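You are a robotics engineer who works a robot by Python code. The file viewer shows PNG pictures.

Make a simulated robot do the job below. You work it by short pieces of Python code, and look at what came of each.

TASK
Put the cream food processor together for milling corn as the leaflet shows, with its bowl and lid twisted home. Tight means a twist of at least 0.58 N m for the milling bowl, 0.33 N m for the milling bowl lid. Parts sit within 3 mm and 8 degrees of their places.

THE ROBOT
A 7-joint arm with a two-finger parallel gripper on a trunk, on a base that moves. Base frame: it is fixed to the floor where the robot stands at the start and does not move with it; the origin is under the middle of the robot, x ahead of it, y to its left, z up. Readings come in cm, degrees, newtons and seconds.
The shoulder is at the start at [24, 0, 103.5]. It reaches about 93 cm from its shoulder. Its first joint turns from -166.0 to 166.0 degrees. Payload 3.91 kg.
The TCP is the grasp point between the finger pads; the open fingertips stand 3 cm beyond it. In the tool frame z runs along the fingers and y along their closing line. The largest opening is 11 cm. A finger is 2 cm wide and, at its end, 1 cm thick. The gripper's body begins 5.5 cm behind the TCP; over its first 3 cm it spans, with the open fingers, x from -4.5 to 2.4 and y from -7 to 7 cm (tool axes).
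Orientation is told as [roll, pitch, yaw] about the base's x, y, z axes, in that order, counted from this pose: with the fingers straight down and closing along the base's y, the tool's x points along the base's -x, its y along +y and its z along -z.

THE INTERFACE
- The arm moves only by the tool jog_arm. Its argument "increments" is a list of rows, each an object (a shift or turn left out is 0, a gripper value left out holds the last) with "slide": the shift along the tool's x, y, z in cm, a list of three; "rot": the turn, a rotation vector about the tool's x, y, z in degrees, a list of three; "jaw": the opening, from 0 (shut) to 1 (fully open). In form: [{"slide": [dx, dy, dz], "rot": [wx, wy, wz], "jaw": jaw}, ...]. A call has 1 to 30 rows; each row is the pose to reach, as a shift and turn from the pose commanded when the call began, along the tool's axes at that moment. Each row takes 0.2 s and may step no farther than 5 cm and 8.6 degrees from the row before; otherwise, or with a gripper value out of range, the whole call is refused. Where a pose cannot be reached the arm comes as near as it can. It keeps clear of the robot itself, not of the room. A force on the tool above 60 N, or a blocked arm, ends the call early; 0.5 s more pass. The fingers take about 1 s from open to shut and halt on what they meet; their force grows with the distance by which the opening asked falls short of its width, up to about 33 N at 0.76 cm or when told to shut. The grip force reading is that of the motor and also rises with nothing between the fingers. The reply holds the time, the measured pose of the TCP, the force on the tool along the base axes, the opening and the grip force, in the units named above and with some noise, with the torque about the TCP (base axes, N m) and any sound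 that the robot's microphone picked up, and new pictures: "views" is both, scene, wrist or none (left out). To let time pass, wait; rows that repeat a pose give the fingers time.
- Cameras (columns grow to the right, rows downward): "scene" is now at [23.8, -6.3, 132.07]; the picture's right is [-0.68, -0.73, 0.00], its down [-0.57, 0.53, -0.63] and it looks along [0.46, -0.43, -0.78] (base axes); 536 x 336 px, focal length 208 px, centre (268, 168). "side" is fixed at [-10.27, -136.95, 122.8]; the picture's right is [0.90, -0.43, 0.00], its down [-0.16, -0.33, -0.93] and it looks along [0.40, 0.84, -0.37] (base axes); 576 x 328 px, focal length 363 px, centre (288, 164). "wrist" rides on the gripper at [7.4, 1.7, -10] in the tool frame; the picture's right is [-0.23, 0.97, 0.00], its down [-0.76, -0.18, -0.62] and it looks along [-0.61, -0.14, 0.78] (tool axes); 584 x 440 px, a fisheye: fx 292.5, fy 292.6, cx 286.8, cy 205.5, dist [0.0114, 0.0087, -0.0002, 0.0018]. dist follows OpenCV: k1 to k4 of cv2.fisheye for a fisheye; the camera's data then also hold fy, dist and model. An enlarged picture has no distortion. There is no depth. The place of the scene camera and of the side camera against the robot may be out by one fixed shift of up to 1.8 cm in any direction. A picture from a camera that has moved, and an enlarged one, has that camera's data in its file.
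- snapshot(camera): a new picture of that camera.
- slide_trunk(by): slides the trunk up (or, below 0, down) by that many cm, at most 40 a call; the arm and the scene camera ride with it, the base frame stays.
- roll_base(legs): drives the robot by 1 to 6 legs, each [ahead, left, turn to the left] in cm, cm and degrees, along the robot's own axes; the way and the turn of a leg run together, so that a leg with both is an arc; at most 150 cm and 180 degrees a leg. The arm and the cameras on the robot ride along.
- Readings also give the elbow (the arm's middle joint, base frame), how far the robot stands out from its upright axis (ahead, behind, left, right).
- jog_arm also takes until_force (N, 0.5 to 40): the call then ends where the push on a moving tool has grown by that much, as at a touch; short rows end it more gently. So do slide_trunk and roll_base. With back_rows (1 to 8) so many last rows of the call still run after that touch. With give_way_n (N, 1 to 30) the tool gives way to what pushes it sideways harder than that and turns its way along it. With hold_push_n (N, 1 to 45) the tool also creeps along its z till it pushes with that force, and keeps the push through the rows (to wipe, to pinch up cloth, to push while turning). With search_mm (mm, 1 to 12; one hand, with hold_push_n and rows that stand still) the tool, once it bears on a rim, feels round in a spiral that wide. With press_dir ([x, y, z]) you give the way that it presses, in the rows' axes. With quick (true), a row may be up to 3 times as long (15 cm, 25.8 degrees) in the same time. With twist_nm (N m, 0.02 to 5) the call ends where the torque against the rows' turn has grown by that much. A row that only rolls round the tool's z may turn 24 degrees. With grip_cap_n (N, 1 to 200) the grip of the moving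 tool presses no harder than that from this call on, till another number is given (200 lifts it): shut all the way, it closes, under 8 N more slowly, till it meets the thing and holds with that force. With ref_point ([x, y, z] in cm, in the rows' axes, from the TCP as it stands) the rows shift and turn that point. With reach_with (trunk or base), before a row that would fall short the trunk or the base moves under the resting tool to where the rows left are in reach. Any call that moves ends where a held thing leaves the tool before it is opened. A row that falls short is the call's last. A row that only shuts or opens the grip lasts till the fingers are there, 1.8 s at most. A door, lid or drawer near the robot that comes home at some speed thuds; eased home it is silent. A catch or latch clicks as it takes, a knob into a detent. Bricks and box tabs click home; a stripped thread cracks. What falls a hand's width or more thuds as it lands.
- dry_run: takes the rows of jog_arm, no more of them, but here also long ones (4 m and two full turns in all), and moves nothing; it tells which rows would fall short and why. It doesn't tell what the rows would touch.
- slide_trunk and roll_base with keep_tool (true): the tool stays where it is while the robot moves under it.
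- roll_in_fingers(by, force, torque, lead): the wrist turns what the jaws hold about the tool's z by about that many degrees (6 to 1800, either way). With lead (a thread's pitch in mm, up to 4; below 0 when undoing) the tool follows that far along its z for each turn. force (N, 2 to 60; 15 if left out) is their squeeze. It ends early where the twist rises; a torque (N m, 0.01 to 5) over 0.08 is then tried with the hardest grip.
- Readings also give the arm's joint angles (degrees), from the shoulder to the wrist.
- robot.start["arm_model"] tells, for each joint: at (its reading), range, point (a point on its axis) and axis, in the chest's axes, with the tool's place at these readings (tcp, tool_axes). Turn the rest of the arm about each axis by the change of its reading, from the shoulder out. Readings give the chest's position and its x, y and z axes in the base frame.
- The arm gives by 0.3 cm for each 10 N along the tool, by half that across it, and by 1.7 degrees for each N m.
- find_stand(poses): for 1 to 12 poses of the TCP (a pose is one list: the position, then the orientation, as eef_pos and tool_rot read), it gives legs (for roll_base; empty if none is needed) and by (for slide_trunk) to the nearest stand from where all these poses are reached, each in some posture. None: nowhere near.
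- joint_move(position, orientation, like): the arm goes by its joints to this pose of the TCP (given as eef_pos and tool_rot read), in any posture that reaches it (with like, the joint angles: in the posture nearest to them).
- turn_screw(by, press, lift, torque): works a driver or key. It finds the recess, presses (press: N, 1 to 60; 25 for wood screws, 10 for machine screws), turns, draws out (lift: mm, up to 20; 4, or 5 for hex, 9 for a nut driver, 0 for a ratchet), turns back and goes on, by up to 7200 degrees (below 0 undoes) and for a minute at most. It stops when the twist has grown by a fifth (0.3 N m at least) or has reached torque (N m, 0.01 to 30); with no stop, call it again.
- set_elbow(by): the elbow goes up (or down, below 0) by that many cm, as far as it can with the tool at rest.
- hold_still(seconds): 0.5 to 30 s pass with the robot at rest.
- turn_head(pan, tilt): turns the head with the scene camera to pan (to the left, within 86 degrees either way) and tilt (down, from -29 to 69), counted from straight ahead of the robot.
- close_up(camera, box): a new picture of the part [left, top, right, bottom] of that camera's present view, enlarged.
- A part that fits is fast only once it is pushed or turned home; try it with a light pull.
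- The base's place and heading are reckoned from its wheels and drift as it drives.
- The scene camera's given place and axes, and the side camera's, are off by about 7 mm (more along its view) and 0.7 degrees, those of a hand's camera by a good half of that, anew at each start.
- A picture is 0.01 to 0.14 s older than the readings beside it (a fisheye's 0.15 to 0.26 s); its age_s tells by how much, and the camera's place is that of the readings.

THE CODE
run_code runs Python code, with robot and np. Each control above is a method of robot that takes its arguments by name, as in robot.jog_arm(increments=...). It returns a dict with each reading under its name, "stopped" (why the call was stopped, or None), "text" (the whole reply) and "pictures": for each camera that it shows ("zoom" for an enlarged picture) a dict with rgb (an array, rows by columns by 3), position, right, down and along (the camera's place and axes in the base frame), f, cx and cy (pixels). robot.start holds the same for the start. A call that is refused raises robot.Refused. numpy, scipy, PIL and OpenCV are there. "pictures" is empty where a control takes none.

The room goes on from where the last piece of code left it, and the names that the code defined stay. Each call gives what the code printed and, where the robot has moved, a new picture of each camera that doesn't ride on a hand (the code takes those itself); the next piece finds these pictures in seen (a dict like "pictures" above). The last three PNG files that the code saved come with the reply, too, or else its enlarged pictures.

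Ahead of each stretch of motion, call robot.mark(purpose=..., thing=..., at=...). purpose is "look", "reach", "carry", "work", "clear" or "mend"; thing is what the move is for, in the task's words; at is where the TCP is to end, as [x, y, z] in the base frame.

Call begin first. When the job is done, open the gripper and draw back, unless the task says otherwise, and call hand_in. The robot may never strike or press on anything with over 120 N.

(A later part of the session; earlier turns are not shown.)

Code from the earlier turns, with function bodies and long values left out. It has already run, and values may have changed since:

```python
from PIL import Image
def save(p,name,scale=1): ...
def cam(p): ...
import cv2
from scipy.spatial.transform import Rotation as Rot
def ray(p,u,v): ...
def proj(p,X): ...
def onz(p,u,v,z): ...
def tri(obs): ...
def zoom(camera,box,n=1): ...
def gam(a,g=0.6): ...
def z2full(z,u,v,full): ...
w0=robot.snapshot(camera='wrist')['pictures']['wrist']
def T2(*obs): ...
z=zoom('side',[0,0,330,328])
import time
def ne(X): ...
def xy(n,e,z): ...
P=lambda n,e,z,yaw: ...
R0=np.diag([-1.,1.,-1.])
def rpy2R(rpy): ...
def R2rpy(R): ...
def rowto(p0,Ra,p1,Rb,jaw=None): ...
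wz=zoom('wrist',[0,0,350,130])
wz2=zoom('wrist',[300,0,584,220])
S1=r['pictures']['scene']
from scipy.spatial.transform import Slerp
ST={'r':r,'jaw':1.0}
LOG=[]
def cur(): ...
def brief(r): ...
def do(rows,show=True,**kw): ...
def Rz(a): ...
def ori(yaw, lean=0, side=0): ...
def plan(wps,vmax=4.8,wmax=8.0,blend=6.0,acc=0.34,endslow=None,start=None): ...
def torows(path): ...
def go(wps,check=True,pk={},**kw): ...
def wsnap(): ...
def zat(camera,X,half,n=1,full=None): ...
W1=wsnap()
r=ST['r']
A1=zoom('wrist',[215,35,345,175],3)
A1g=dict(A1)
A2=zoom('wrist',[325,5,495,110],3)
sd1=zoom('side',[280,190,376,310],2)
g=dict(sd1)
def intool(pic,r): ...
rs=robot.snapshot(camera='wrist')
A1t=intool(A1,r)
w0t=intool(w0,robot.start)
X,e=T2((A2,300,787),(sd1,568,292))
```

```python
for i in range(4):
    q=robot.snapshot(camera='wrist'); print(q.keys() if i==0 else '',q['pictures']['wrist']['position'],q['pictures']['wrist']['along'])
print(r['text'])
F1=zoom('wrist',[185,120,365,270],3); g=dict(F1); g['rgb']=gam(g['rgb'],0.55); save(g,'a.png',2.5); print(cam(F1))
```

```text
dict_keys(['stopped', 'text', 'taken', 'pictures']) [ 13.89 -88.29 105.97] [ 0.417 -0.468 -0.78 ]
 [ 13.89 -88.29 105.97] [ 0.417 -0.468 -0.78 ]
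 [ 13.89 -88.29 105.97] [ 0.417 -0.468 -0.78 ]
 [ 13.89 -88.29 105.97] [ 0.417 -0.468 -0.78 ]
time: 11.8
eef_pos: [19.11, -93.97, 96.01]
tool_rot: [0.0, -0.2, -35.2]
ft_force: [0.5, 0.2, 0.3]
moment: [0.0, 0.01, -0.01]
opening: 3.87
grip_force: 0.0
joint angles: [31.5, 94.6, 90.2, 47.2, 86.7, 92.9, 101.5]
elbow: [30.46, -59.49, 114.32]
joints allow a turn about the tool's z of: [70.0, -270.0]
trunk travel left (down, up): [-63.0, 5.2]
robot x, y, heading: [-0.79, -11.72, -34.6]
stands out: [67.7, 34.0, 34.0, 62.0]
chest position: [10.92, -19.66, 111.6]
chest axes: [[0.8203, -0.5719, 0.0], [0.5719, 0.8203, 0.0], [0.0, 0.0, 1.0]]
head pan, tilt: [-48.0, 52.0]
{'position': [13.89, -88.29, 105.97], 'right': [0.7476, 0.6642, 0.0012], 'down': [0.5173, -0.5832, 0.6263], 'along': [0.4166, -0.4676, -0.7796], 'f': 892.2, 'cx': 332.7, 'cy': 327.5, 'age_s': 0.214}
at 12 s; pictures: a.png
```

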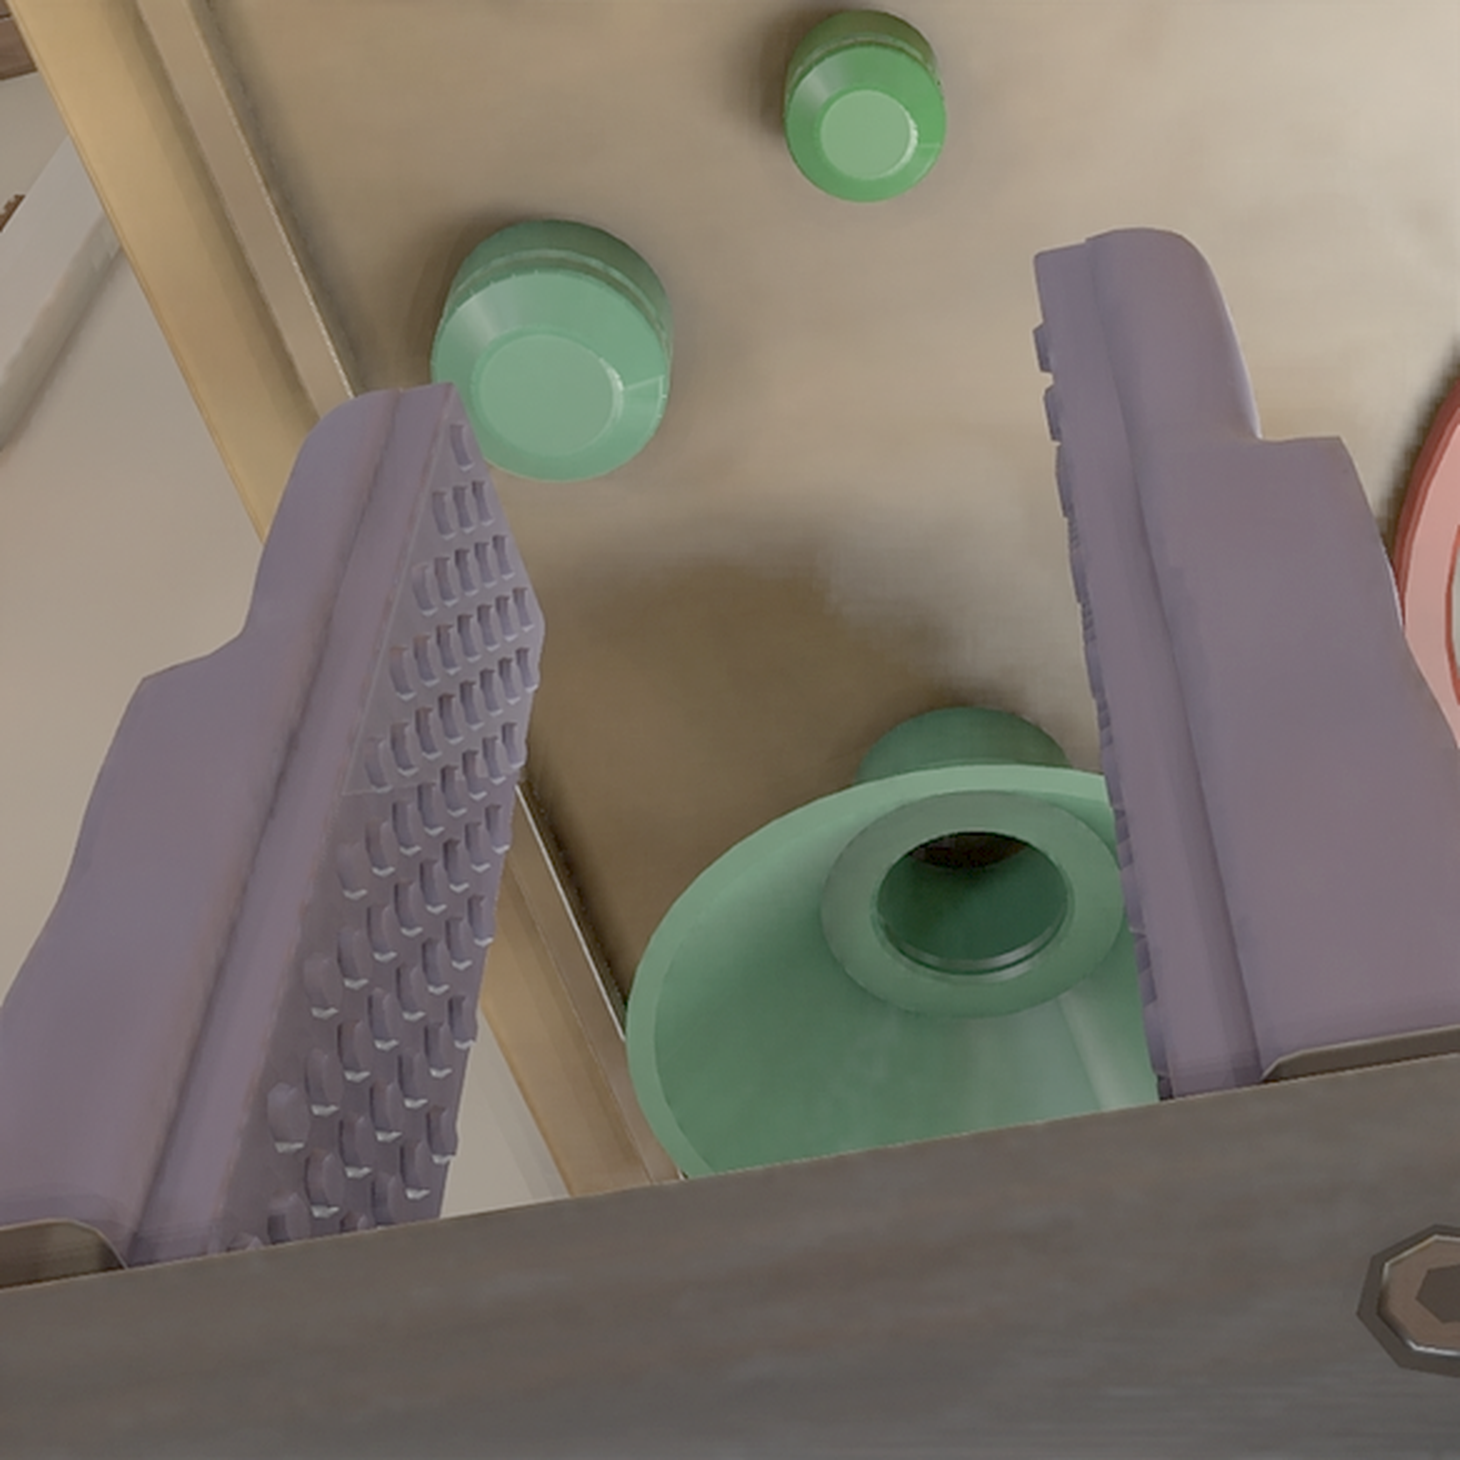

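```python
MT=np.array([7.4,1.7,-10.05])
al=np.array([-0.6060,-0.1417,0.7827]); al/=np.linalg.norm(al); rt=np.array([-0.2277,0.9737,0.]); rt-=al*(rt@al); rt/=np.linalg.norm(rt)
MR=np.array([rt,np.cross(al,rt),al])   # rows: cam axes in tool frame
def toolpose(pic):
    Rc=np.array([pic['right'],pic['down'],pic['along']],float)
    U,_,Vt=np.linalg.svd(Rc.T@MR); R=U@Vt
    return np.array(pic['position'],float)-R@MT, R
def cur(): return toolpose(wsnap())
CAL={'t':np.array([-0.6,0.28,0.3]),'w':np.zeros(3)}
def fix(pic,cal=None,tool=False):
    cal=cal or CAL
    p,R=(np.zeros(3),np.eye(3)) if tool else toolpose(pic)
    q=dict(pic); A=R@Rot.from_rotvec(cal['w'],degrees=True).as_matrix()@MR.T
    q['position']=p+R@(MT+cal['t']); q['right'],q['down'],q['along']=A.T
    return q
p,R=cur(); print(ne(p),R2rpy(R))
X=onz(fix(A1),673/2,750/2,82.9); print(ne(X))
go([(np.array([X[0],X[1],89.0]),ori(-35),3.4)])
p,R=cur(); print(ne(p),R2rpy(R))
W2=wsnap(); save(W2,'a.png',2)
B1=zoom('wrist',[170,40,370,240],3); g=dict(B1); g['rgb']=gam(g['rgb'],0.7); save(g,'b.png',2)
B2=zoom('wrist',[345,20,525,160],3); save(B2,'c.png',2)
```

```text
[ 69.464 -66.085  95.958] [ -0.003  -0.295 -35.218]
[ 71.543 -65.8    82.9  ]
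t=13.1 ne=[ 71.403 -65.867  89.02 ] rot=[0.0, 0.5, -34.7] F=[0.0, 0.7, -0.1] M=[0.03, 0.01, -0.03] open=3.38 grip=0.1 q=[32.4, 89.1, 92.4, 42.4, 88.4, 87.9, 105.1] elb=[ 59. -32. 111.] chz=111.61 stop=None ["joints allow a turn about the tool's z of: [60.0, -270.0]"]
[ 71.656 -65.672  89.047] [  0.131   0.305 -34.755]
at 13 s; pictures: scene, side, a.png, b.png, c.png
```

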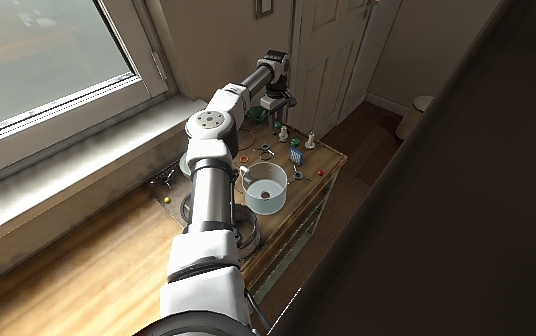

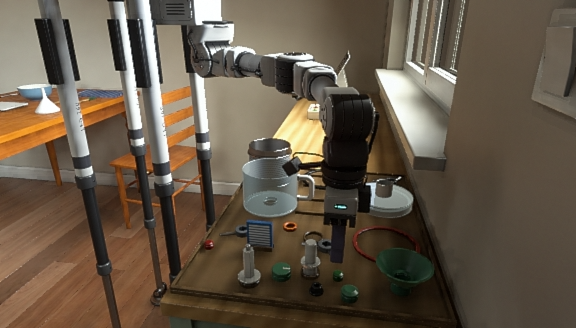

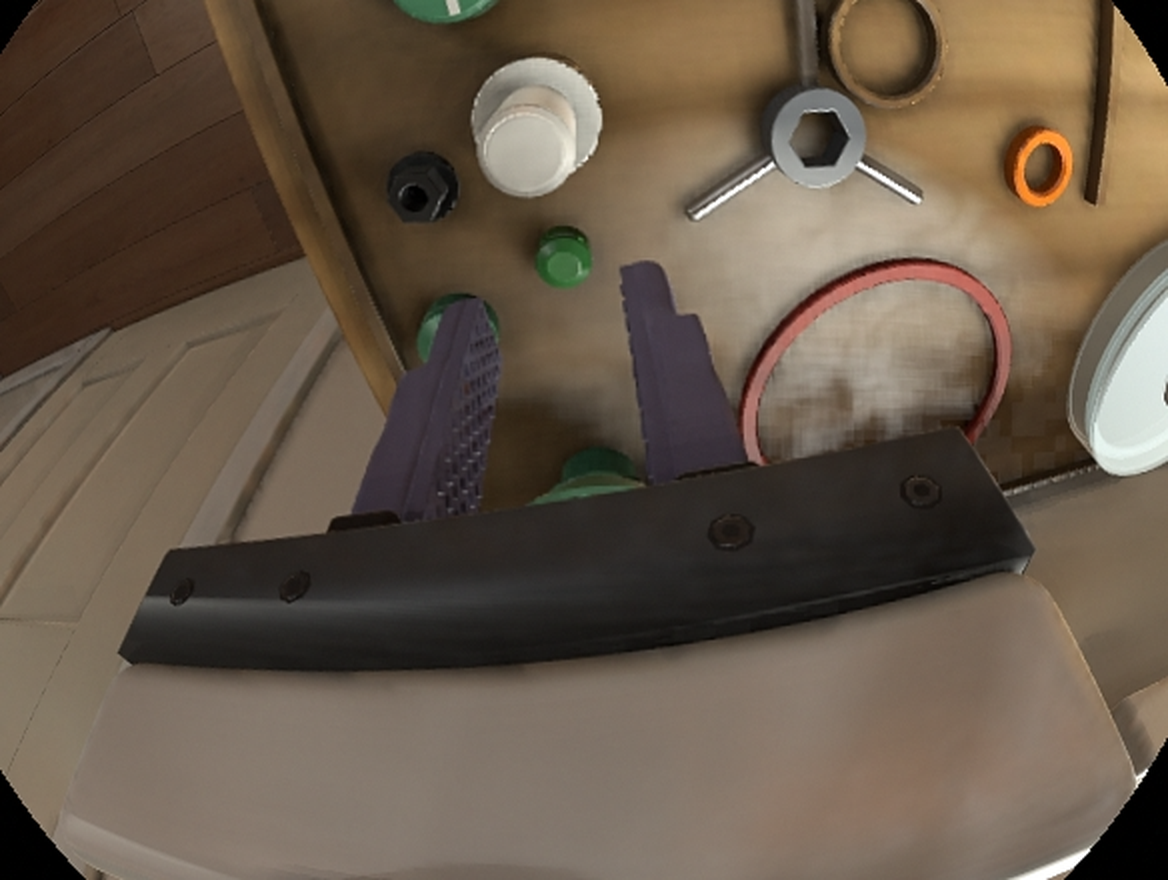

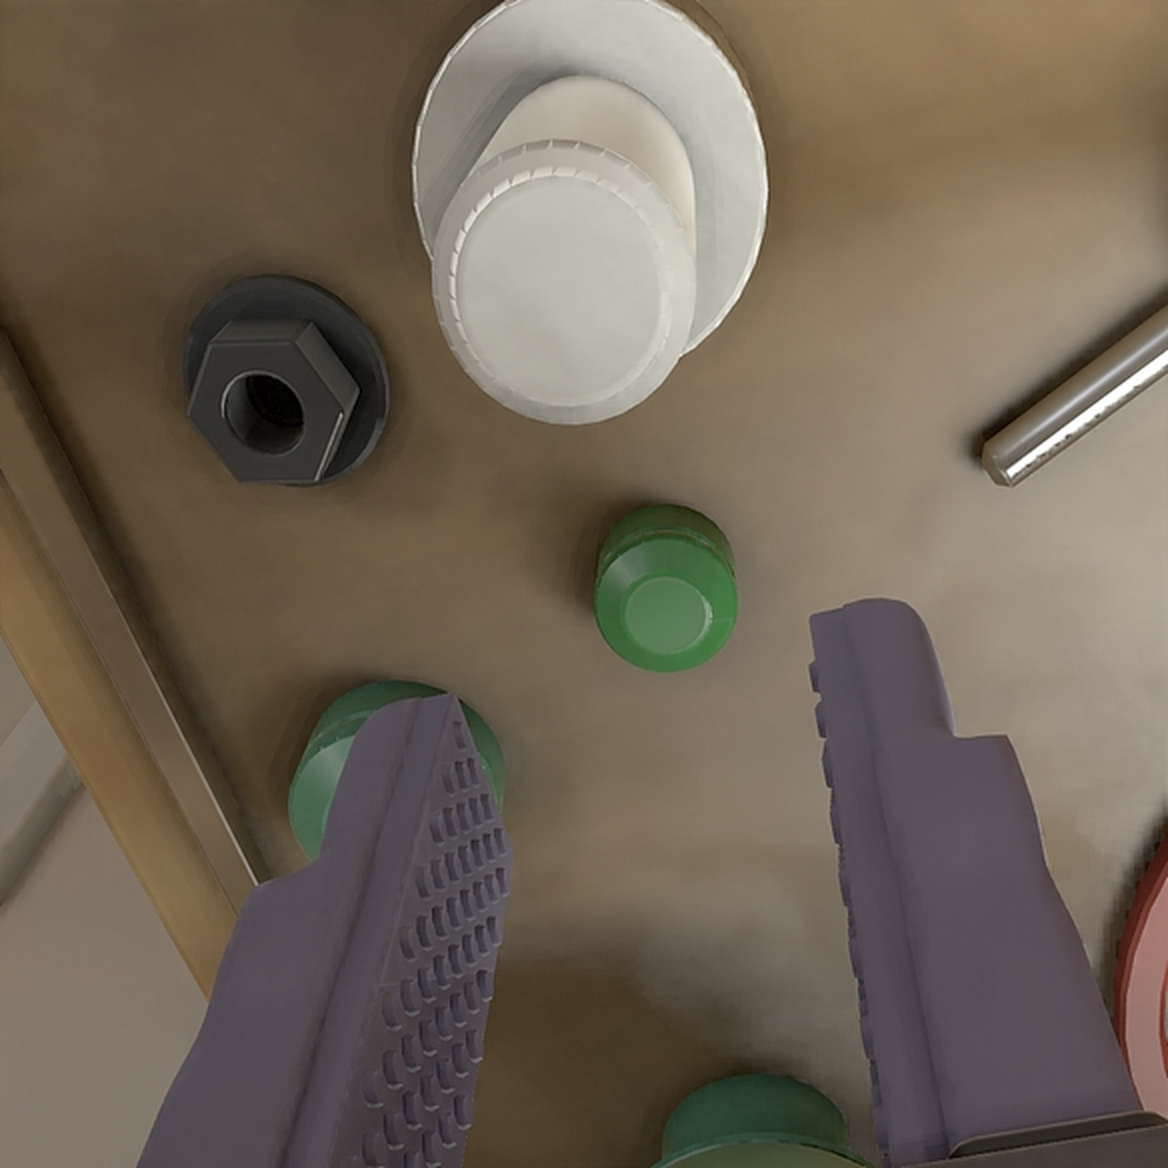

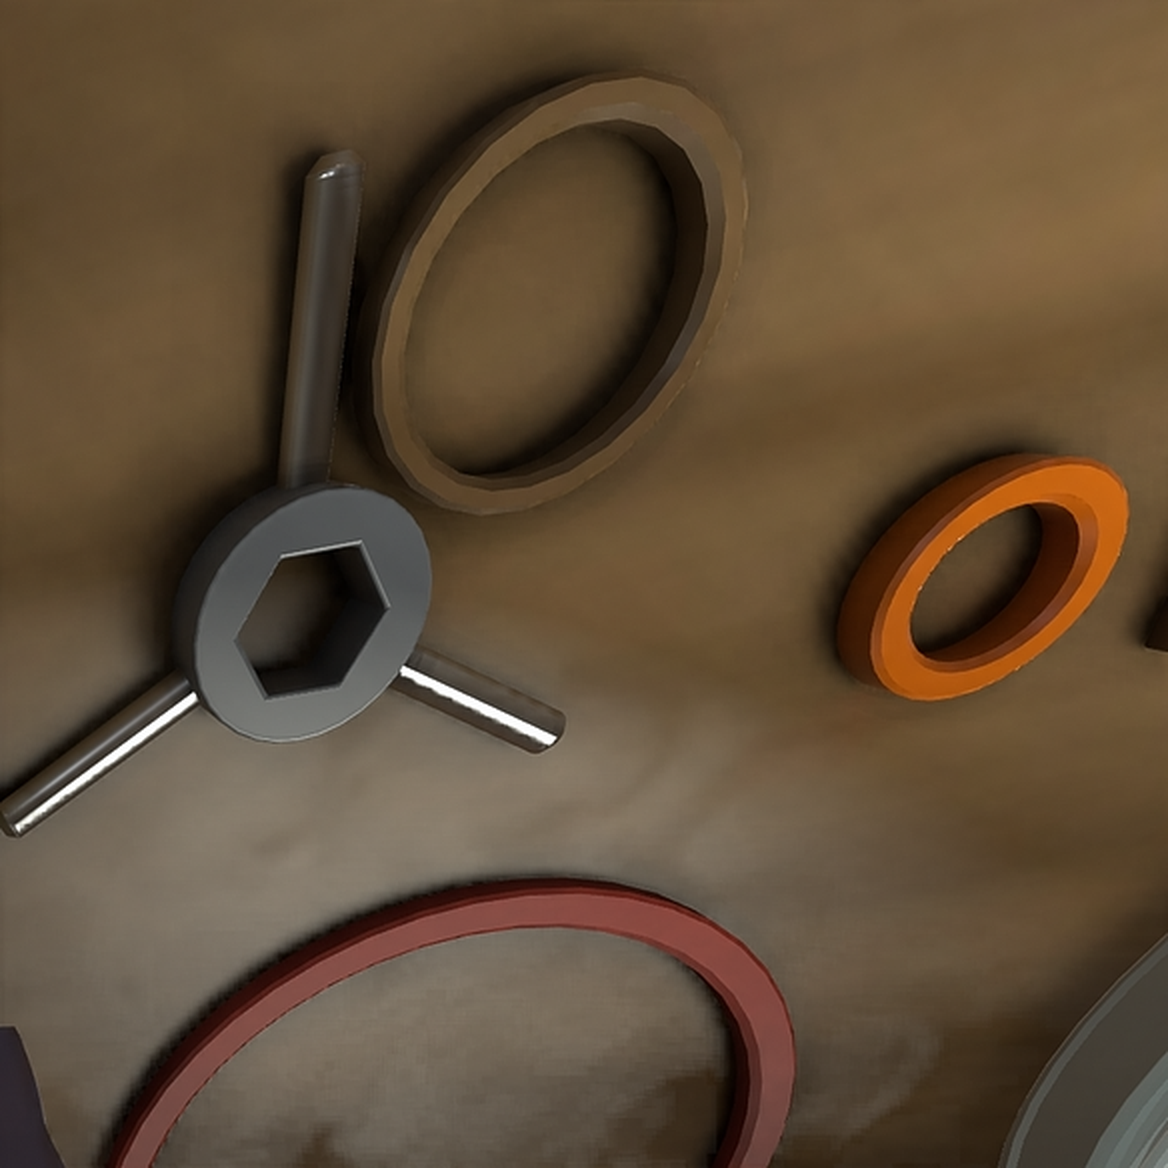

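```python
from scipy.optimize import least_squares
OBS={}
def ob(name,pic,u,v,s=2): OBS.setdefault(name,[]).append((pic,u/s,v/s))
for n,a,b in [('gbtn',(673,750),(666,614)),('coup',(266,541),(263,413)),('push',(603,428),(561,291)),('c1',(188,541),(189,412)),('c2',(235,612),(237,481)),('c3',(317,612),(317,481)),('c4',(349,539),(345,413))]:
    ob(n,A1,*a); ob(n,B1,*b)
for i,(a,b) in enumerate(zip([(271,735),(335,724),(361,776),(327,839),(265,851),(239,802)],[(281,555),(361,541),(388,607),(342,685),(267,699),(234,641)])):
    ob('h%d'%i,A2,*a); ob('h%d'%i,B2,*b)
FOB=[(B1,810/2,615/2,1,1,3.38),(B1,455/2,694/2,1,-1,3.38),(B1,513/2,858/2,-1,-1,3.38),
     (wz,843/2,971/2,1,-1,11.01),(wz,870/2,1015/2,-1,-1,11.01),(wz2,231/2,964/2,1,1,11.01),(wz2,231/2,1032/2,-1,1,11.01)]
def BA(names=None,verbose=True,sig=0.015):
    names=[n for n in (names or OBS) if len(OBS[n])>1]
    X0=[tri([(fix(p),u,v) for p,u,v in OBS[n]])[0] for n in names]
    def res(x):
        cal={'t':x[:3],'w':x[3:6]}; xf,dl,zt=x[6:9]; out=[]
        cache={}
        for i,n in enumerate(names):
            X=x[9+3*i:12+3*i]
            for p,u,v in OBS[n]:
                if id(p) not in cache: cache[id(p)]=fix(p,cal)
                o,d=ray(cache[id(p)],u,v); e=(X-o)-d*((X-o)@d); out+=list(e/sig)
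        for p,u,v,sx,sy,op in FOB:
            X=np.array([sx*xf,sy*(op/2+dl),zt]); o,d=ray(fix(p,cal,True),u,v); e=(X-o)-d*((X-o)@d); out+=list(e/0.025)
        out+=list(x[:3]/0.5)+list(x[3:6]/0.4)+[(xf-0.9)/0.2,dl/0.1,(zt-3)/0.1]
        return np.array(out)
    s=least_squares(res,np.concatenate([CAL['t'],CAL['w'],[0.9,0,3]]+X0),loss='soft_l1')
    sd=np.sqrt(np.diag(np.linalg.inv(s.jac.T@s.jac)))
    CAL['t']=s.x[:3]; CAL['w']=s.x[3:6]
    print('cal',s.x[:9],'sd',sd[:9],'rms',np.sqrt(np.mean(s.fun**2)))
    if verbose:
        for n in names:
            X,e=tri([(fix(p),u,v) for p,u,v in OBS[n]]); print(n,ne(X),e)
BA()
```

```text
cal [ 0.103 -0.011  0.271 -1.058 -2.168 -0.563  0.996  0.083  2.992] sd [0.055 0.055 0.128 0.181 0.055 0.182 0.017 0.03  0.099] rms 1.0193703034135277
gbtn [ 72.506 -65.682  81.43 ] [0.0, 0.0]
coup [ 68.927 -69.633  81.628] [0.0, 0.0]
push [ 67.096 -65.342  87.075] [0.02, 0.02]
c1 [ 68.804 -70.56   81.342] [0.01, 0.01]
c2 [ 69.614 -70.257  81.596] [0.01, 0.01]
c3 [ 69.832 -69.339  81.587] [0.01, 0.01]
c4 [ 69.135 -68.72   81.607] [0.0, 0.0]
h0 [ 68.447 -57.608  82.142] [0.01, 0.01]
h1 [ 68.527 -56.559  82.104] [0.01, 0.01]
h2 [ 69.425 -56.111  82.134] [0.0, 0.0]
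h3 [ 70.245 -56.722  82.362] [0.0, 0.0]
h4 [ 70.109 -57.845  82.613] [0.0, 0.0]
h5 [ 69.474 -58.064  81.836] [0.02, 0.02]
at 13 s; pictures: none, as the robot has not moved
```

```python
B1t=fix(B1,{'t':np.zeros(3),'w':np.zeros(3)},True)
print(onz(B1t,810/2,615/2,3),onz(B1t,455/2,694/2,3))
r=robot.hold_still(seconds=0.5); ST['r']=r; brief(r)
B1b=zoom('wrist',[170,40,370,240],3); print(cam(B1),cam(B1b))
def shift(a,b,box):
    x0,y0,x1,y1=box
    A=cv2.cvtColor(a['rgb'],cv2.COLOR_RGB2GRAY)[y0:y1,x0:x1].astype(np.float32); B=cv2.cvtColor(b['rgb'],cv2.COLOR_RGB2GRAY)[y0:y1,x0:x1].astype(np.float32)
    return cv2.phaseCorrelate(A,B,cv2.createHanningWindow(A.shape[::-1],cv2.CV_32F))
print(shift(B1,B1b,(60,110,220,270)),shift(B1,B1b,(270,230,390,350)),shift(B1,B1b,(390,280,520,400)))
```

```text
[1.381 1.464 3.   ] [ 1.36  -2.097  3.   ]
t=13.6 ne=[ 71.419 -65.855  89.05 ] rot=[0.0, 0.5, -34.6] F=[-0.8, 0.3, -0.7] M=[0.01, -0.02, -0.02] open=3.38 grip=0.1 q=[32.4, 89.1, 92.4, 42.4, 88.4, 87.9, 105.1] elb=[ 59. -32. 111.] chz=111.6 stop=None ['mean force: [-0.23, -0.14, 0.08]']
{'position': [15.95, -89.33, 99.14], 'right': [0.7422, 0.6702, 0.001], 'down': [0.5265, -0.584, 0.6179], 'along': [0.4147, -0.458, -0.7862], 'f': 729.8, 'cx': 345.1, 'cy': 490.9, 'age_s': 0.21} {'position': [15.97, -89.33, 99.16], 'right': [0.7418, 0.6706, 0.001], 'down': [0.5266, -0.5835, 0.6183], 'along': [0.4152, -0.458, -0.786], 'f': 729.8, 'cx': 345.1, 'cy': 490.9, 'age_s': 0.219}
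((-1.7493676168015924, 2.0530245032137486), 0.8924614179134369) ((-0.9974684505682063, 1.8055887862585536), 1.0309614107343885) ((0.4747288206557414, 0.008353050687851749), 0.9784176958931817)
at 14 s; pictures: scene, side, 120_zoom.png, 121_zoom.png, 122_zoom.png
```

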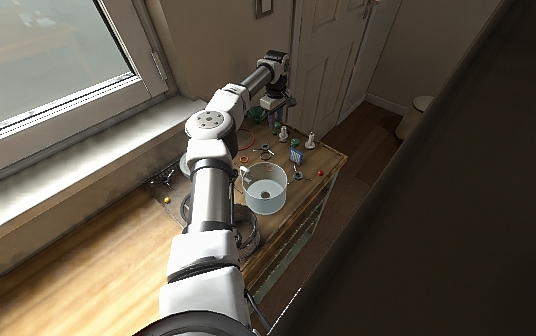

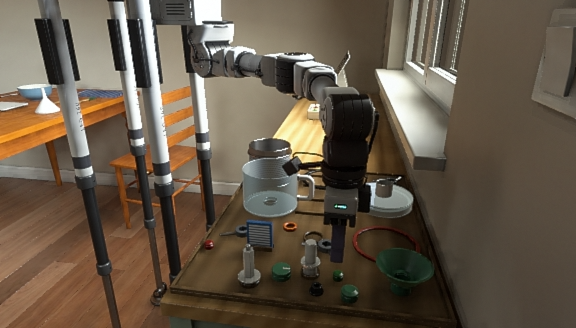

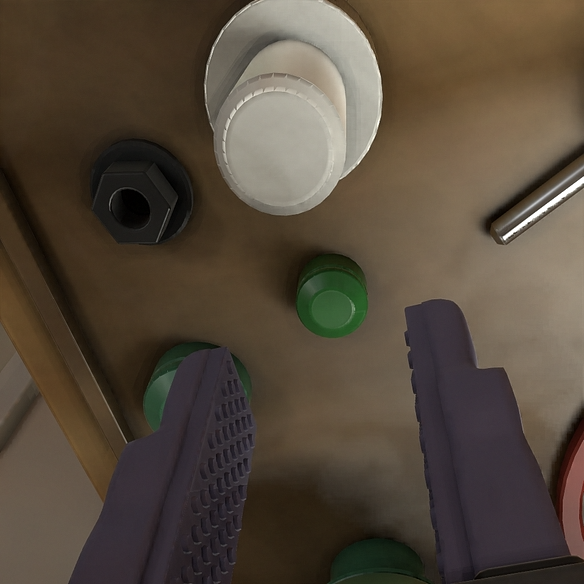

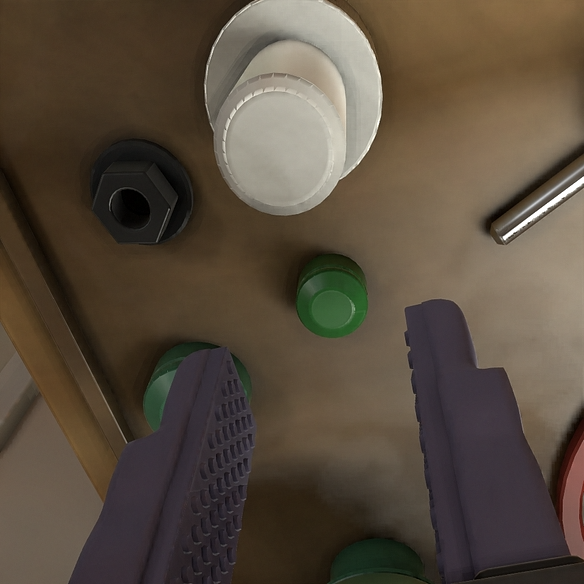

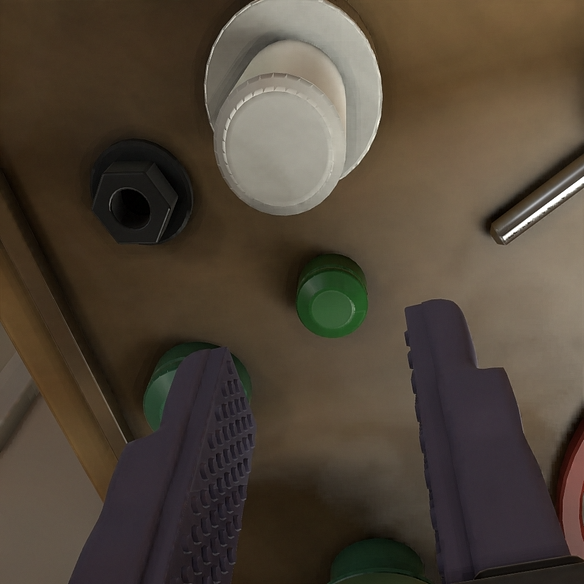

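```python
def retag(pic,r):
    q=dict(pic); p=np.array(r['eef_pos']); R=rpy2R(r['tool_rot']); A=R@MR.T
    q['position']=p+R@MT; q['right'],q['down'],q['along']=A.T; return q
import copy
OBS0=OBS
mp={id(A1):retag(A1,LOG[0]),id(A2):retag(A2,LOG[0]),id(B1):retag(B1,LOG[1]),id(B2):retag(B2,LOG[1])}
OBS={n:[(mp[id(p)],u,v) for p,u,v in o] for n,o in OBS0.items()}
BA()
OBS=OBS0
AM=robot.start['arm_model']
def fk(r,q=None):
    q=np.array(r['joint angles'] if q is None else q); Rm=np.eye(3); t=np.zeros(3)
    for a,pt,q0,qi in zip(AM['axis'],AM['point'],AM['at'],q):
        a=np.array(a)/np.linalg.norm(a); Ri=Rot.from_rotvec(a*(qi-q0),degrees=True).as_matrix(); ti=np.array(pt)-Ri@pt
        t=Rm@ti+t; Rm=Rm@Ri
    C=np.array(r['chest axes']).T
    return np.array(r['chest position'])+C@(Rm@AM['tcp']+t), C@Rm@np.array(AM['tool_axes']).T
for rr,pic in ((robot.start,w0),(LOG[0],A1),(LOG[1],B1),(r,B1b)):
    p,R=fk(rr); pc,Rc=toolpose(pic); print('fk',ne(p),R2rpy(R),'eef',ne(rr['eef_pos']),rr['tool_rot'],'cam',ne(pc),R2rpy(Rc))
Image.fromarray(B1b['rgb'][:8,:8]).save('a.png')
```

```text
cal [-0.6    0.504  0.055  0.685  0.622  0.185  0.959  0.073  2.995] sd [0.057 0.06  0.135 0.205 0.054 0.19  0.018 0.033 0.098] rms 0.7437954255775993
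gbtn [ 71.742 -65.908  82.059] [0.02, 0.02]
coup [ 68.313 -69.718  82.345] [0.0, 0.0]
push [ 66.847 -65.353  87.638] [0.0, 0.0]
c1 [ 68.178 -70.64   82.062] [0.0, 0.0]
c2 [ 68.977 -70.341  82.279] [0.0, 0.0]
c3 [ 69.183 -69.434  82.291] [0.0, 0.0]
c4 [ 68.508 -68.816  82.357] [0.01, 0.01]
h0 [ 68.222 -57.718  81.496] [0.0, 0.0]
h1 [ 68.301 -56.67   81.481] [0.01, 0.01]
h2 [ 69.224 -56.222  81.443] [0.01, 0.01]
h3 [ 70.076 -56.833  81.607] [0.0, 0.0]
h4 [ 69.96  -57.95   81.837] [0.0, 0.0]
h5 [ 69.28  -58.175  81.025] [0.01, 0.01]
fk [ 38.389 -28.941 109.535] [ 0.061  0.012 -0.042] eef [ 38.328 -28.952 109.56 ] [0.0, -0.1, 0.0] cam [ 38.366 -28.861 109.672] [ 0.017 -0.021  0.   ]
fk [ 69.612 -66.072  96.058] [ -0.028  -0.229 -35.154] eef [ 69.553 -66.015  96.01 ] [0.0, -0.2, -35.2] cam [ 69.464 -66.085  95.958] [ -0.003  -0.295 -35.218]
fk [ 71.499 -65.751  89.033] [  0.069   0.463 -34.761] eef [ 71.403 -65.867  89.02 ] [0.0, 0.5, -34.7] cam [ 71.656 -65.672  89.047] [  0.131   0.305 -34.755]
fk [ 71.499 -65.751  89.023] [  0.069   0.463 -34.761] eef [ 71.419 -65.855  89.05 ] [0.0, 0.5, -34.6] cam [ 71.678 -65.657  89.07 ] [  0.126   0.28  -34.723]
at 14 s; pictures: a.png
```

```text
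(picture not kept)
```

```python
sd2=zoom('side',[295,245,391,299],3); g=dict(sd2); g['rgb']=gam(g['rgb'],0.6); save(g,'a.png',2.5)
sc2=zoom('scene',[245,95,335,151],3); g=dict(sc2); g['rgb']=gam(g['rgb'],0.6); save(g,'b.png',2.5)
```

```text
at 14 s; pictures: a.png, b.png
```

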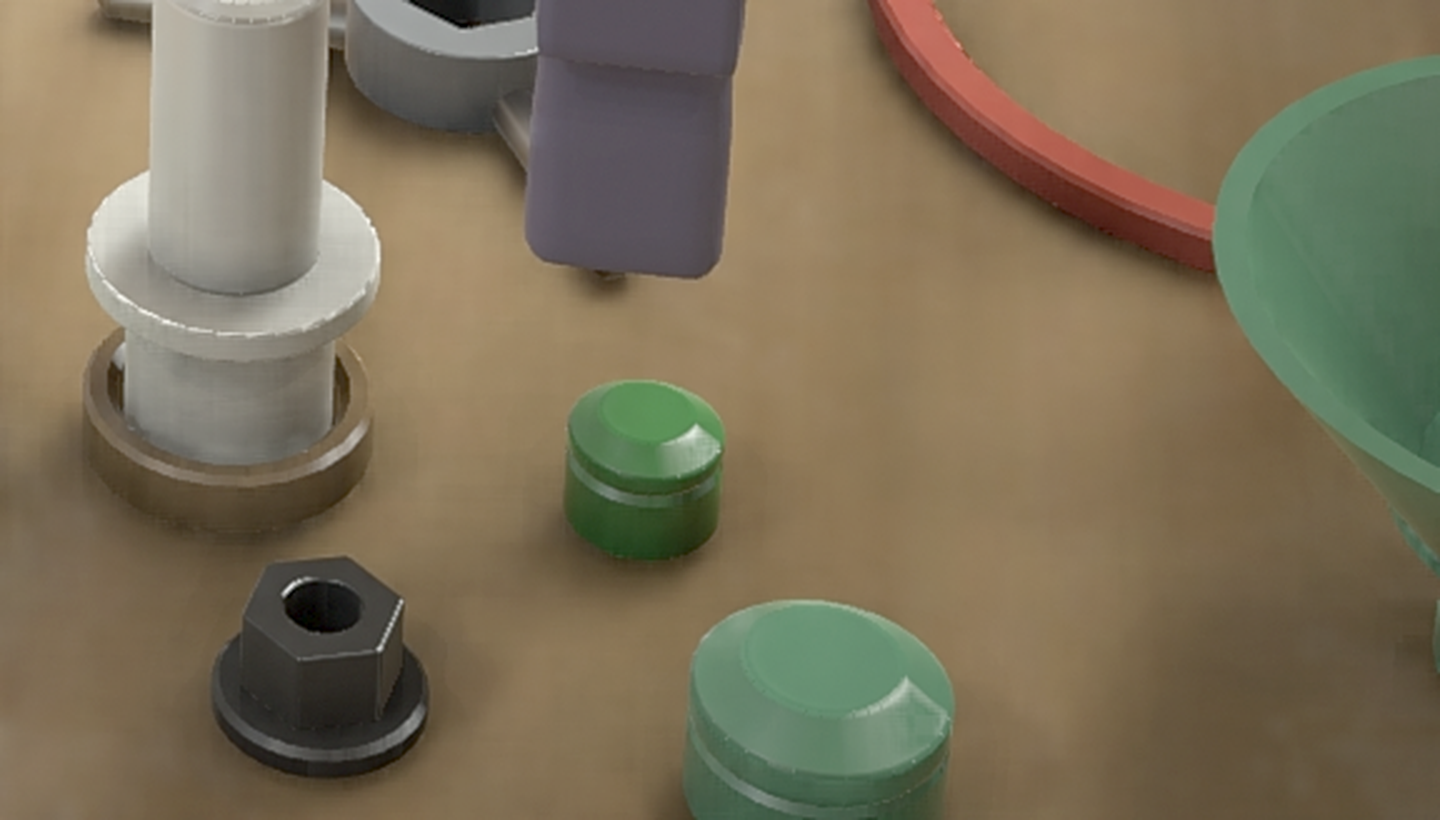

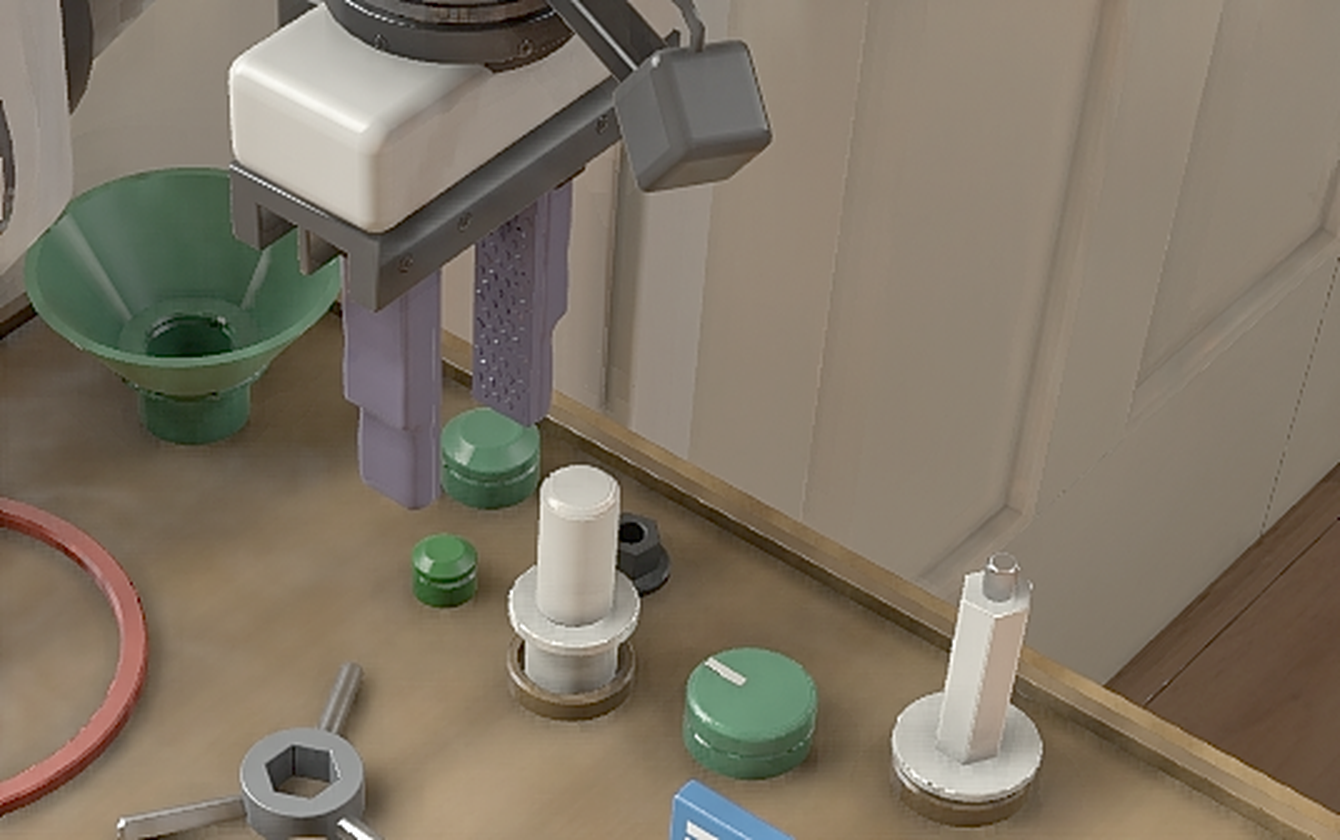

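```python
from scipy.sparse import lil_matrix
def kind(p):
    if np.allclose(p['position'],[-10.27,-136.95,122.8],atol=0.01): return 'side'
    return 'scene' if abs(p['right'][2])<2e-4 and p['position'][2]>128 and np.hypot(p['position'][0]-11,p['position'][1]+19.7)<20 else 'wrist'
def vkey(p): return tuple(np.round(p['position'],2))+tuple(np.round(p['along'],4))
VC={}   # per-view corrections
CAL={'t':np.array([-0.5,0.35,0.15]),'w':np.zeros(3),'side':np.zeros(6),'scene':np.zeros(6)}
def tpose(pic,d=None):
    p,R=toolpose(pic); d=VC.get(vkey(pic)) if d is None else d
    if d is not None: p=p+d[:3]; R=Rot.from_rotvec(d[3:],degrees=True).as_matrix()@R
    return p,R
def fix(pic,cal=None,tool=False,d=None):
    cal=cal or CAL; k=kind(pic); q=dict(pic)
    if k=='wrist':
        p,R=(np.zeros(3),np.eye(3)) if tool else tpose(pic,d)
        A=R@Rot.from_rotvec(cal['w'],degrees=True).as_matrix()@MR.T
        q['position']=p+R@(MT+cal['t'])
    else:
        c=cal[k]; A=np.array([pic['right'],pic['down'],pic['along']],float).T
        A=A@Rot.from_rotvec(c[3:],degrees=True).as_matrix()
        q['position']=np.array(pic['position'])+c[:3]
    q['right'],q['down'],q['along']=A.T
    return q
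TOB=[]  # (pic,u,v,tool point, wrist pic of same instant, sigma)
def BA(names=None,verbose=True,sig=0.015,extra=None,sp=0.1,sr=0.15):
    names=[n for n in (names or OBS) if len(set(vkey(o[0]) for o in OBS[n]))>1]
    keys=sorted(set([vkey(o[0]) for n in names for o in OBS[n] if kind(o[0])=='wrist']+[vkey(t[4]) for t in TOB]))
    ki={k:i for i,k in enumerate(keys)}; o0=21; o1=o0+6*len(keys)
    X0=[tri([(fix(p),u,v) for p,u,v in OBS[n]])[0] for n in names]
    pics={id(o[0]):o[0] for n in names for o in OBS[n]}; pics.update({id(t[0]):t[0] for t in TOB})
    kk={i:(kind(p),vkey(p)) for i,p in pics.items()}
    loc={}
    def cdir(p,u,v):
        q=dict(p); q['right'],q['down'],q['along']=np.eye(3); return ray(q,u,v)[1]
    Lo=[(i,kk[id(p)],cdir(p,u,v)) for i,n in enumerate(names) for p,u,v in OBS[n]]
    rep={kk[i]:p for i,p in pics.items()}
    def res(x):
        cal={'t':x[:3],'w':x[3:6],'side':x[9:15],'scene':x[15:21]}; xf,dl,zt=x[6:9]; out=[]
        D=lambda k: x[o0+6*ki[k]:o0+6*ki[k]+6]
        F={}
        for k,p in rep.items():
            q=fix(p,cal,d=D(k[1]) if k[0]=='wrist' else None); F[k]=(q['position'],np.array([q['right'],q['down'],q['along']]))
        for i,k,c in Lo:
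            X=x[o1+3*i:o1+3*i+3]; o,A=F[k]; d=c@A; w=X-o; e=w-d*(w@d); out+=list(e/(sig if k[0]=='wrist' else 0.0006*np.linalg.norm(w)))
        for p,u,v,sx,sy,op in FOB:
            X=np.array([sx*xf,sy*(op/2+dl),zt]); o,d=ray(fix(p,cal,True),u,v); e=(X-o)-d*((X-o)@d); out+=list(e/0.025)
        for p,u,v,Xt,wp,s in TOB:
            tp,tR=tpose(wp,D(vkey(wp))); X=tp+tR@Xt; o,A=F[kk[id(p)]]; d=cdir(p,u,v)@A; e=(X-o)-d*((X-o)@d); out+=list(e/s)
        out+=list(x[:3]/0.4)+list(x[3:6]/0.35)+[(xf-0.95)/0.1,dl/0.1,(zt-3)/0.05]
        for a in (9,15): out+=list(x[a:a+3]/1.3)+list(x[a+3:a+6]/0.7)
        out+=list((x[o0:o1].reshape(-1,6)/np.array([sp]*3+[sr]*3)).ravel())
        if extra: out+=list(extra({n:x[o1+3*i:o1+3*i+3] for i,n in enumerate(names)}))
        return np.array(out)
    s=least_squares(res,np.concatenate([CAL['t'],CAL['w'],[0.95,0,3],CAL['side'],CAL['scene']]+[VC.get(k,np.zeros(6)) for k in keys]+X0),loss='soft_l1',f_scale=2,max_nfev=25)
    sd=np.sqrt(np.diag(np.linalg.inv(s.jac.T@s.jac)))
    CAL.update(t=s.x[:3],w=s.x[3:6],side=s.x[9:15],scene=s.x[15:21])
    for k in keys: VC[k]=s.x[o0+6*ki[k]:o0+6*ki[k]+6]
    print('cal',s.x[:9],'sd',sd[:9],'\nside',s.x[9:15],'scene',s.x[15:21],'rms',np.sqrt(np.mean(s.fun**2)))
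    PT.update({n:s.x[o1+3*i:o1+3*i+3] for i,n in enumerate(names)})
    if verbose:
        for k in keys: print('view',VC[k])
        for i,n in enumerate(names): print(n,ne(PT[n]),sd[o1+3*i:o1+3*i+3],tri([(fix(p),u,v) for p,u,v in OBS[n]])[1])
PT={}
ob('gbtn',sd2,647,411,2.5); ob('coup',sd2,323,606,2.5); ob('c1',sd2,301,659,2.5); ob('c2',sd2,378,652,2.5); ob('c3',sd2,403,600,2.5); ob('c4',sd2,346,557,2.5)
ob('cap',A1,376,987); ob('cap',sd2,824,657,2.5); ob('cap',sc2,490,430,2.5)
ob('gbtn',sc2,444,549,2.5); ob('coup',sc2,634,531,2.5); ob('push',sc2,580,487,2.5); ob('push',sd1,484,285)
ob('hub2',A2,300,787); ob('hub2',B2,311,620); ob('hub2',sd1,568,292); ob('hub2',sc2,301,768,2.5)
ob('spin',sd1,139,301); ob('spin',sc2,1002,563,2.5)
TOB+= [(sc2,527/2.5,425/2.5,np.array([0.96,-1.76,3]),B1b,0.06),(sc2,473/2.5,402/2.5,np.array([-0.96,-1.76,3]),B1b,0.06),(sd2,622/2.5,272/2.5,np.array([0,-2.45,3]),B1b,0.1),(sd1,567/2,194/2,np.array([0,-2.55,3]),A1,0.1)]
t0=time.time(); BA(); print(time.time()-t0)
```

```text
cal [-0.388  0.303  0.032 -0.007 -0.122 -0.13   0.965  0.089  2.977] sd [0.077 0.072 0.089 0.241 0.291 0.165 0.015 0.022 0.05 ] 
side [ 1.923 -0.596 -0.107 -0.424 -0.334 -0.424] scene [ 0.142 -0.783 -0.924  0.603 -0.962  0.113] rms 0.637643863721567
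view [ 0.206 -0.009  0.027 -0.01  -0.115 -0.051]
view [-0.073  0.006  0.041  0.035  0.076 -0.003]
view [-0.094  0.01  -0.064  0.013  0.018  0.   ]
gbtn [ 71.947 -65.701  82.252] [0.084 0.078 0.122] [0.02, 0.0, 0.02, 0.01]
coup [ 68.592 -69.581  82.225] [0.082 0.08  0.119] [0.04, 0.03, 0.02, 0.08]
push [ 67.05  -65.274  87.436] [0.078 0.069 0.099] [0.01, 0.01, 0.01, 0.01]
c1 [ 68.414 -70.425  82.159] [0.083 0.082 0.12 ] [0.02, 0.01, 0.02]
c2 [ 69.255 -70.19   82.2  ] [0.082 0.082 0.119] [0.0, 0.0, 0.0]
c3 [ 69.468 -69.288  82.184] [0.082 0.081 0.12 ] [0.02, 0.0, 0.02]
c4 [ 68.802 -68.687  82.178] [0.082 0.079 0.121] [0.01, 0.02, 0.03]
h0 [ 68.312 -57.678  82.184] [0.14  0.09  0.321] [0.0, 0.0]
h1 [ 68.392 -56.644  82.153] [0.14  0.096 0.295] [0.0, 0.0]
h2 [ 69.292 -56.202  82.137] [0.151 0.095 0.293] [0.0, 0.0]
h3 [ 70.119 -56.805  82.322] [0.16  0.088 0.305] [0.0, 0.0]
h4 [ 69.993 -57.911  82.571] [0.162 0.082 0.332] [0.0, 0.0]
h5 [ 69.338 -58.129  81.79 ] [0.162 0.085 0.369] [0.01, 0.01]
cap [ 73.943 -69.975  82.639] [0.085 0.091 0.119] [0.04, 0.02, 0.02]
hub2 [ 69.26  -57.171  82.026] [0.098 0.084 0.15 ] [0.01, 0.02, 0.02, 0.02]
spin [ 57.11  -69.137  88.235] [0.131 0.126 0.131] [0.0, 0.0]
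1.5521938800811768
at 14 s; pictures: none, as the robot has not moved
```

```python
ST['Rc']=rpy2R([0,0.3,-34.78])
def act():
    r=ST['r']; pc,Rc=toolpose(wsnap()); pf,Rf=fk(r); pe=np.array(r['eef_pos']); Re=rpy2R(r['tool_rot'])
    return (pc+pe+pf)/3 if np.linalg.norm(pf-pe)<0.4 else (pc+pe)/2, Rot.from_matrix(np.array([Rc,Re,Rf])).mean().as_matrix()
def cur():
    p,R=act(); d=Rot.from_matrix(ST['Rc'].T@R).magnitude()*57.3
    if d>0.7: print('rebase rot',round(d,2)); ST['Rc']=R
    return p,ST['Rc']
def do(rows,show=True,**kw):
    r=robot.jog_arm(increments=rows,**kw); ST['r']=r; LOG.append(r)
    if r['stopped']: ST['Rc']=act()[1] if np.linalg.norm(rows[-1].get('rot',[0,0,0]))>0.5 else ST['Rc']
    else: ST['Rc']=ST['Rc']@Rot.from_rotvec(rows[-1].get('rot',[0,0,0]),degrees=True).as_matrix()
    for w in rows:
        if 'jaw' in w: ST['jaw']=w['jaw']
    if show: brief(r)
    return r
def go(wps,check=True,pk={},hold=0,then=None,**kw):
    """hold: rows repeating the last pose; then: jaw (cm) to set in a last row"""
    path=plan(wps,**pk); path+= [path[-1]]*hold
    if then is not None: path+=[(path[-1][0],path[-1][1],then/11.0)]
    nc=int(np.ceil(len(path)/30)); m=int(np.ceil(len(path)/nc))
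    if nc>1: print('rows',len(path))
    for i in range(0,len(path),m):
        rows=torows(path[i:i+m])
        if check:
            t=robot.dry_run(increments=rows)['text']
            if 'every row is in reach' not in t: print('DRY:',t); return None
        r=do(rows,**kw)
        if r['stopped']: break
    return r
def view(p,name,s=2,g=0.7):
    q=dict(p); q['rgb']=gam(p['rgb'],g); save(q,name,s)
print('tray z',[ne(onz(fix(sd2),643/2.5,560/2.5,h))-ne(PT['gbtn']) for h in (80.5,80.7,80.9)])
tp,tR=tpose(B1); pa,_=act(); print(ne(tp),ne(pa))
G=PT['gbtn'].copy(); G[2]=84.0
go([(G+(pa-tp)*0.5,ori(-35),3.4)],pk=dict(vmax=2.5),then=0)
GH=zoom('wrist',[200,80,360,240],3); view(GH,'a.png')
sd3=zoom('side',[295,245,391,299],2); view(sd3,'b.png',2,0.6)
```

```text
tray z [array([ 0.047, -0.432, -1.752]), array([ 0.047, -0.675, -1.552]), array([ 0.047, -0.919, -1.352])]
[ 71.593 -65.708  89.088] [ 71.532 -65.755  89.048]
t=15.5 ne=[ 71.906 -65.783  83.94 ] rot=[0.1, -0.2, -35.3] F=[0.0, -0.5, -0.4] M=[0.02, 0.0, 0.0] open=1.68 grip=33.3 q=[33.8, 85.3, 94.0, 39.3, 90.1, 83.8, 107.1] elb=[ 58. -33. 108.] chz=111.6 stop=None ["joints allow a turn about the tool's z of: [60.0, -280.0]"]
at 16 s; pictures: scene, side, a.png, b.png
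```

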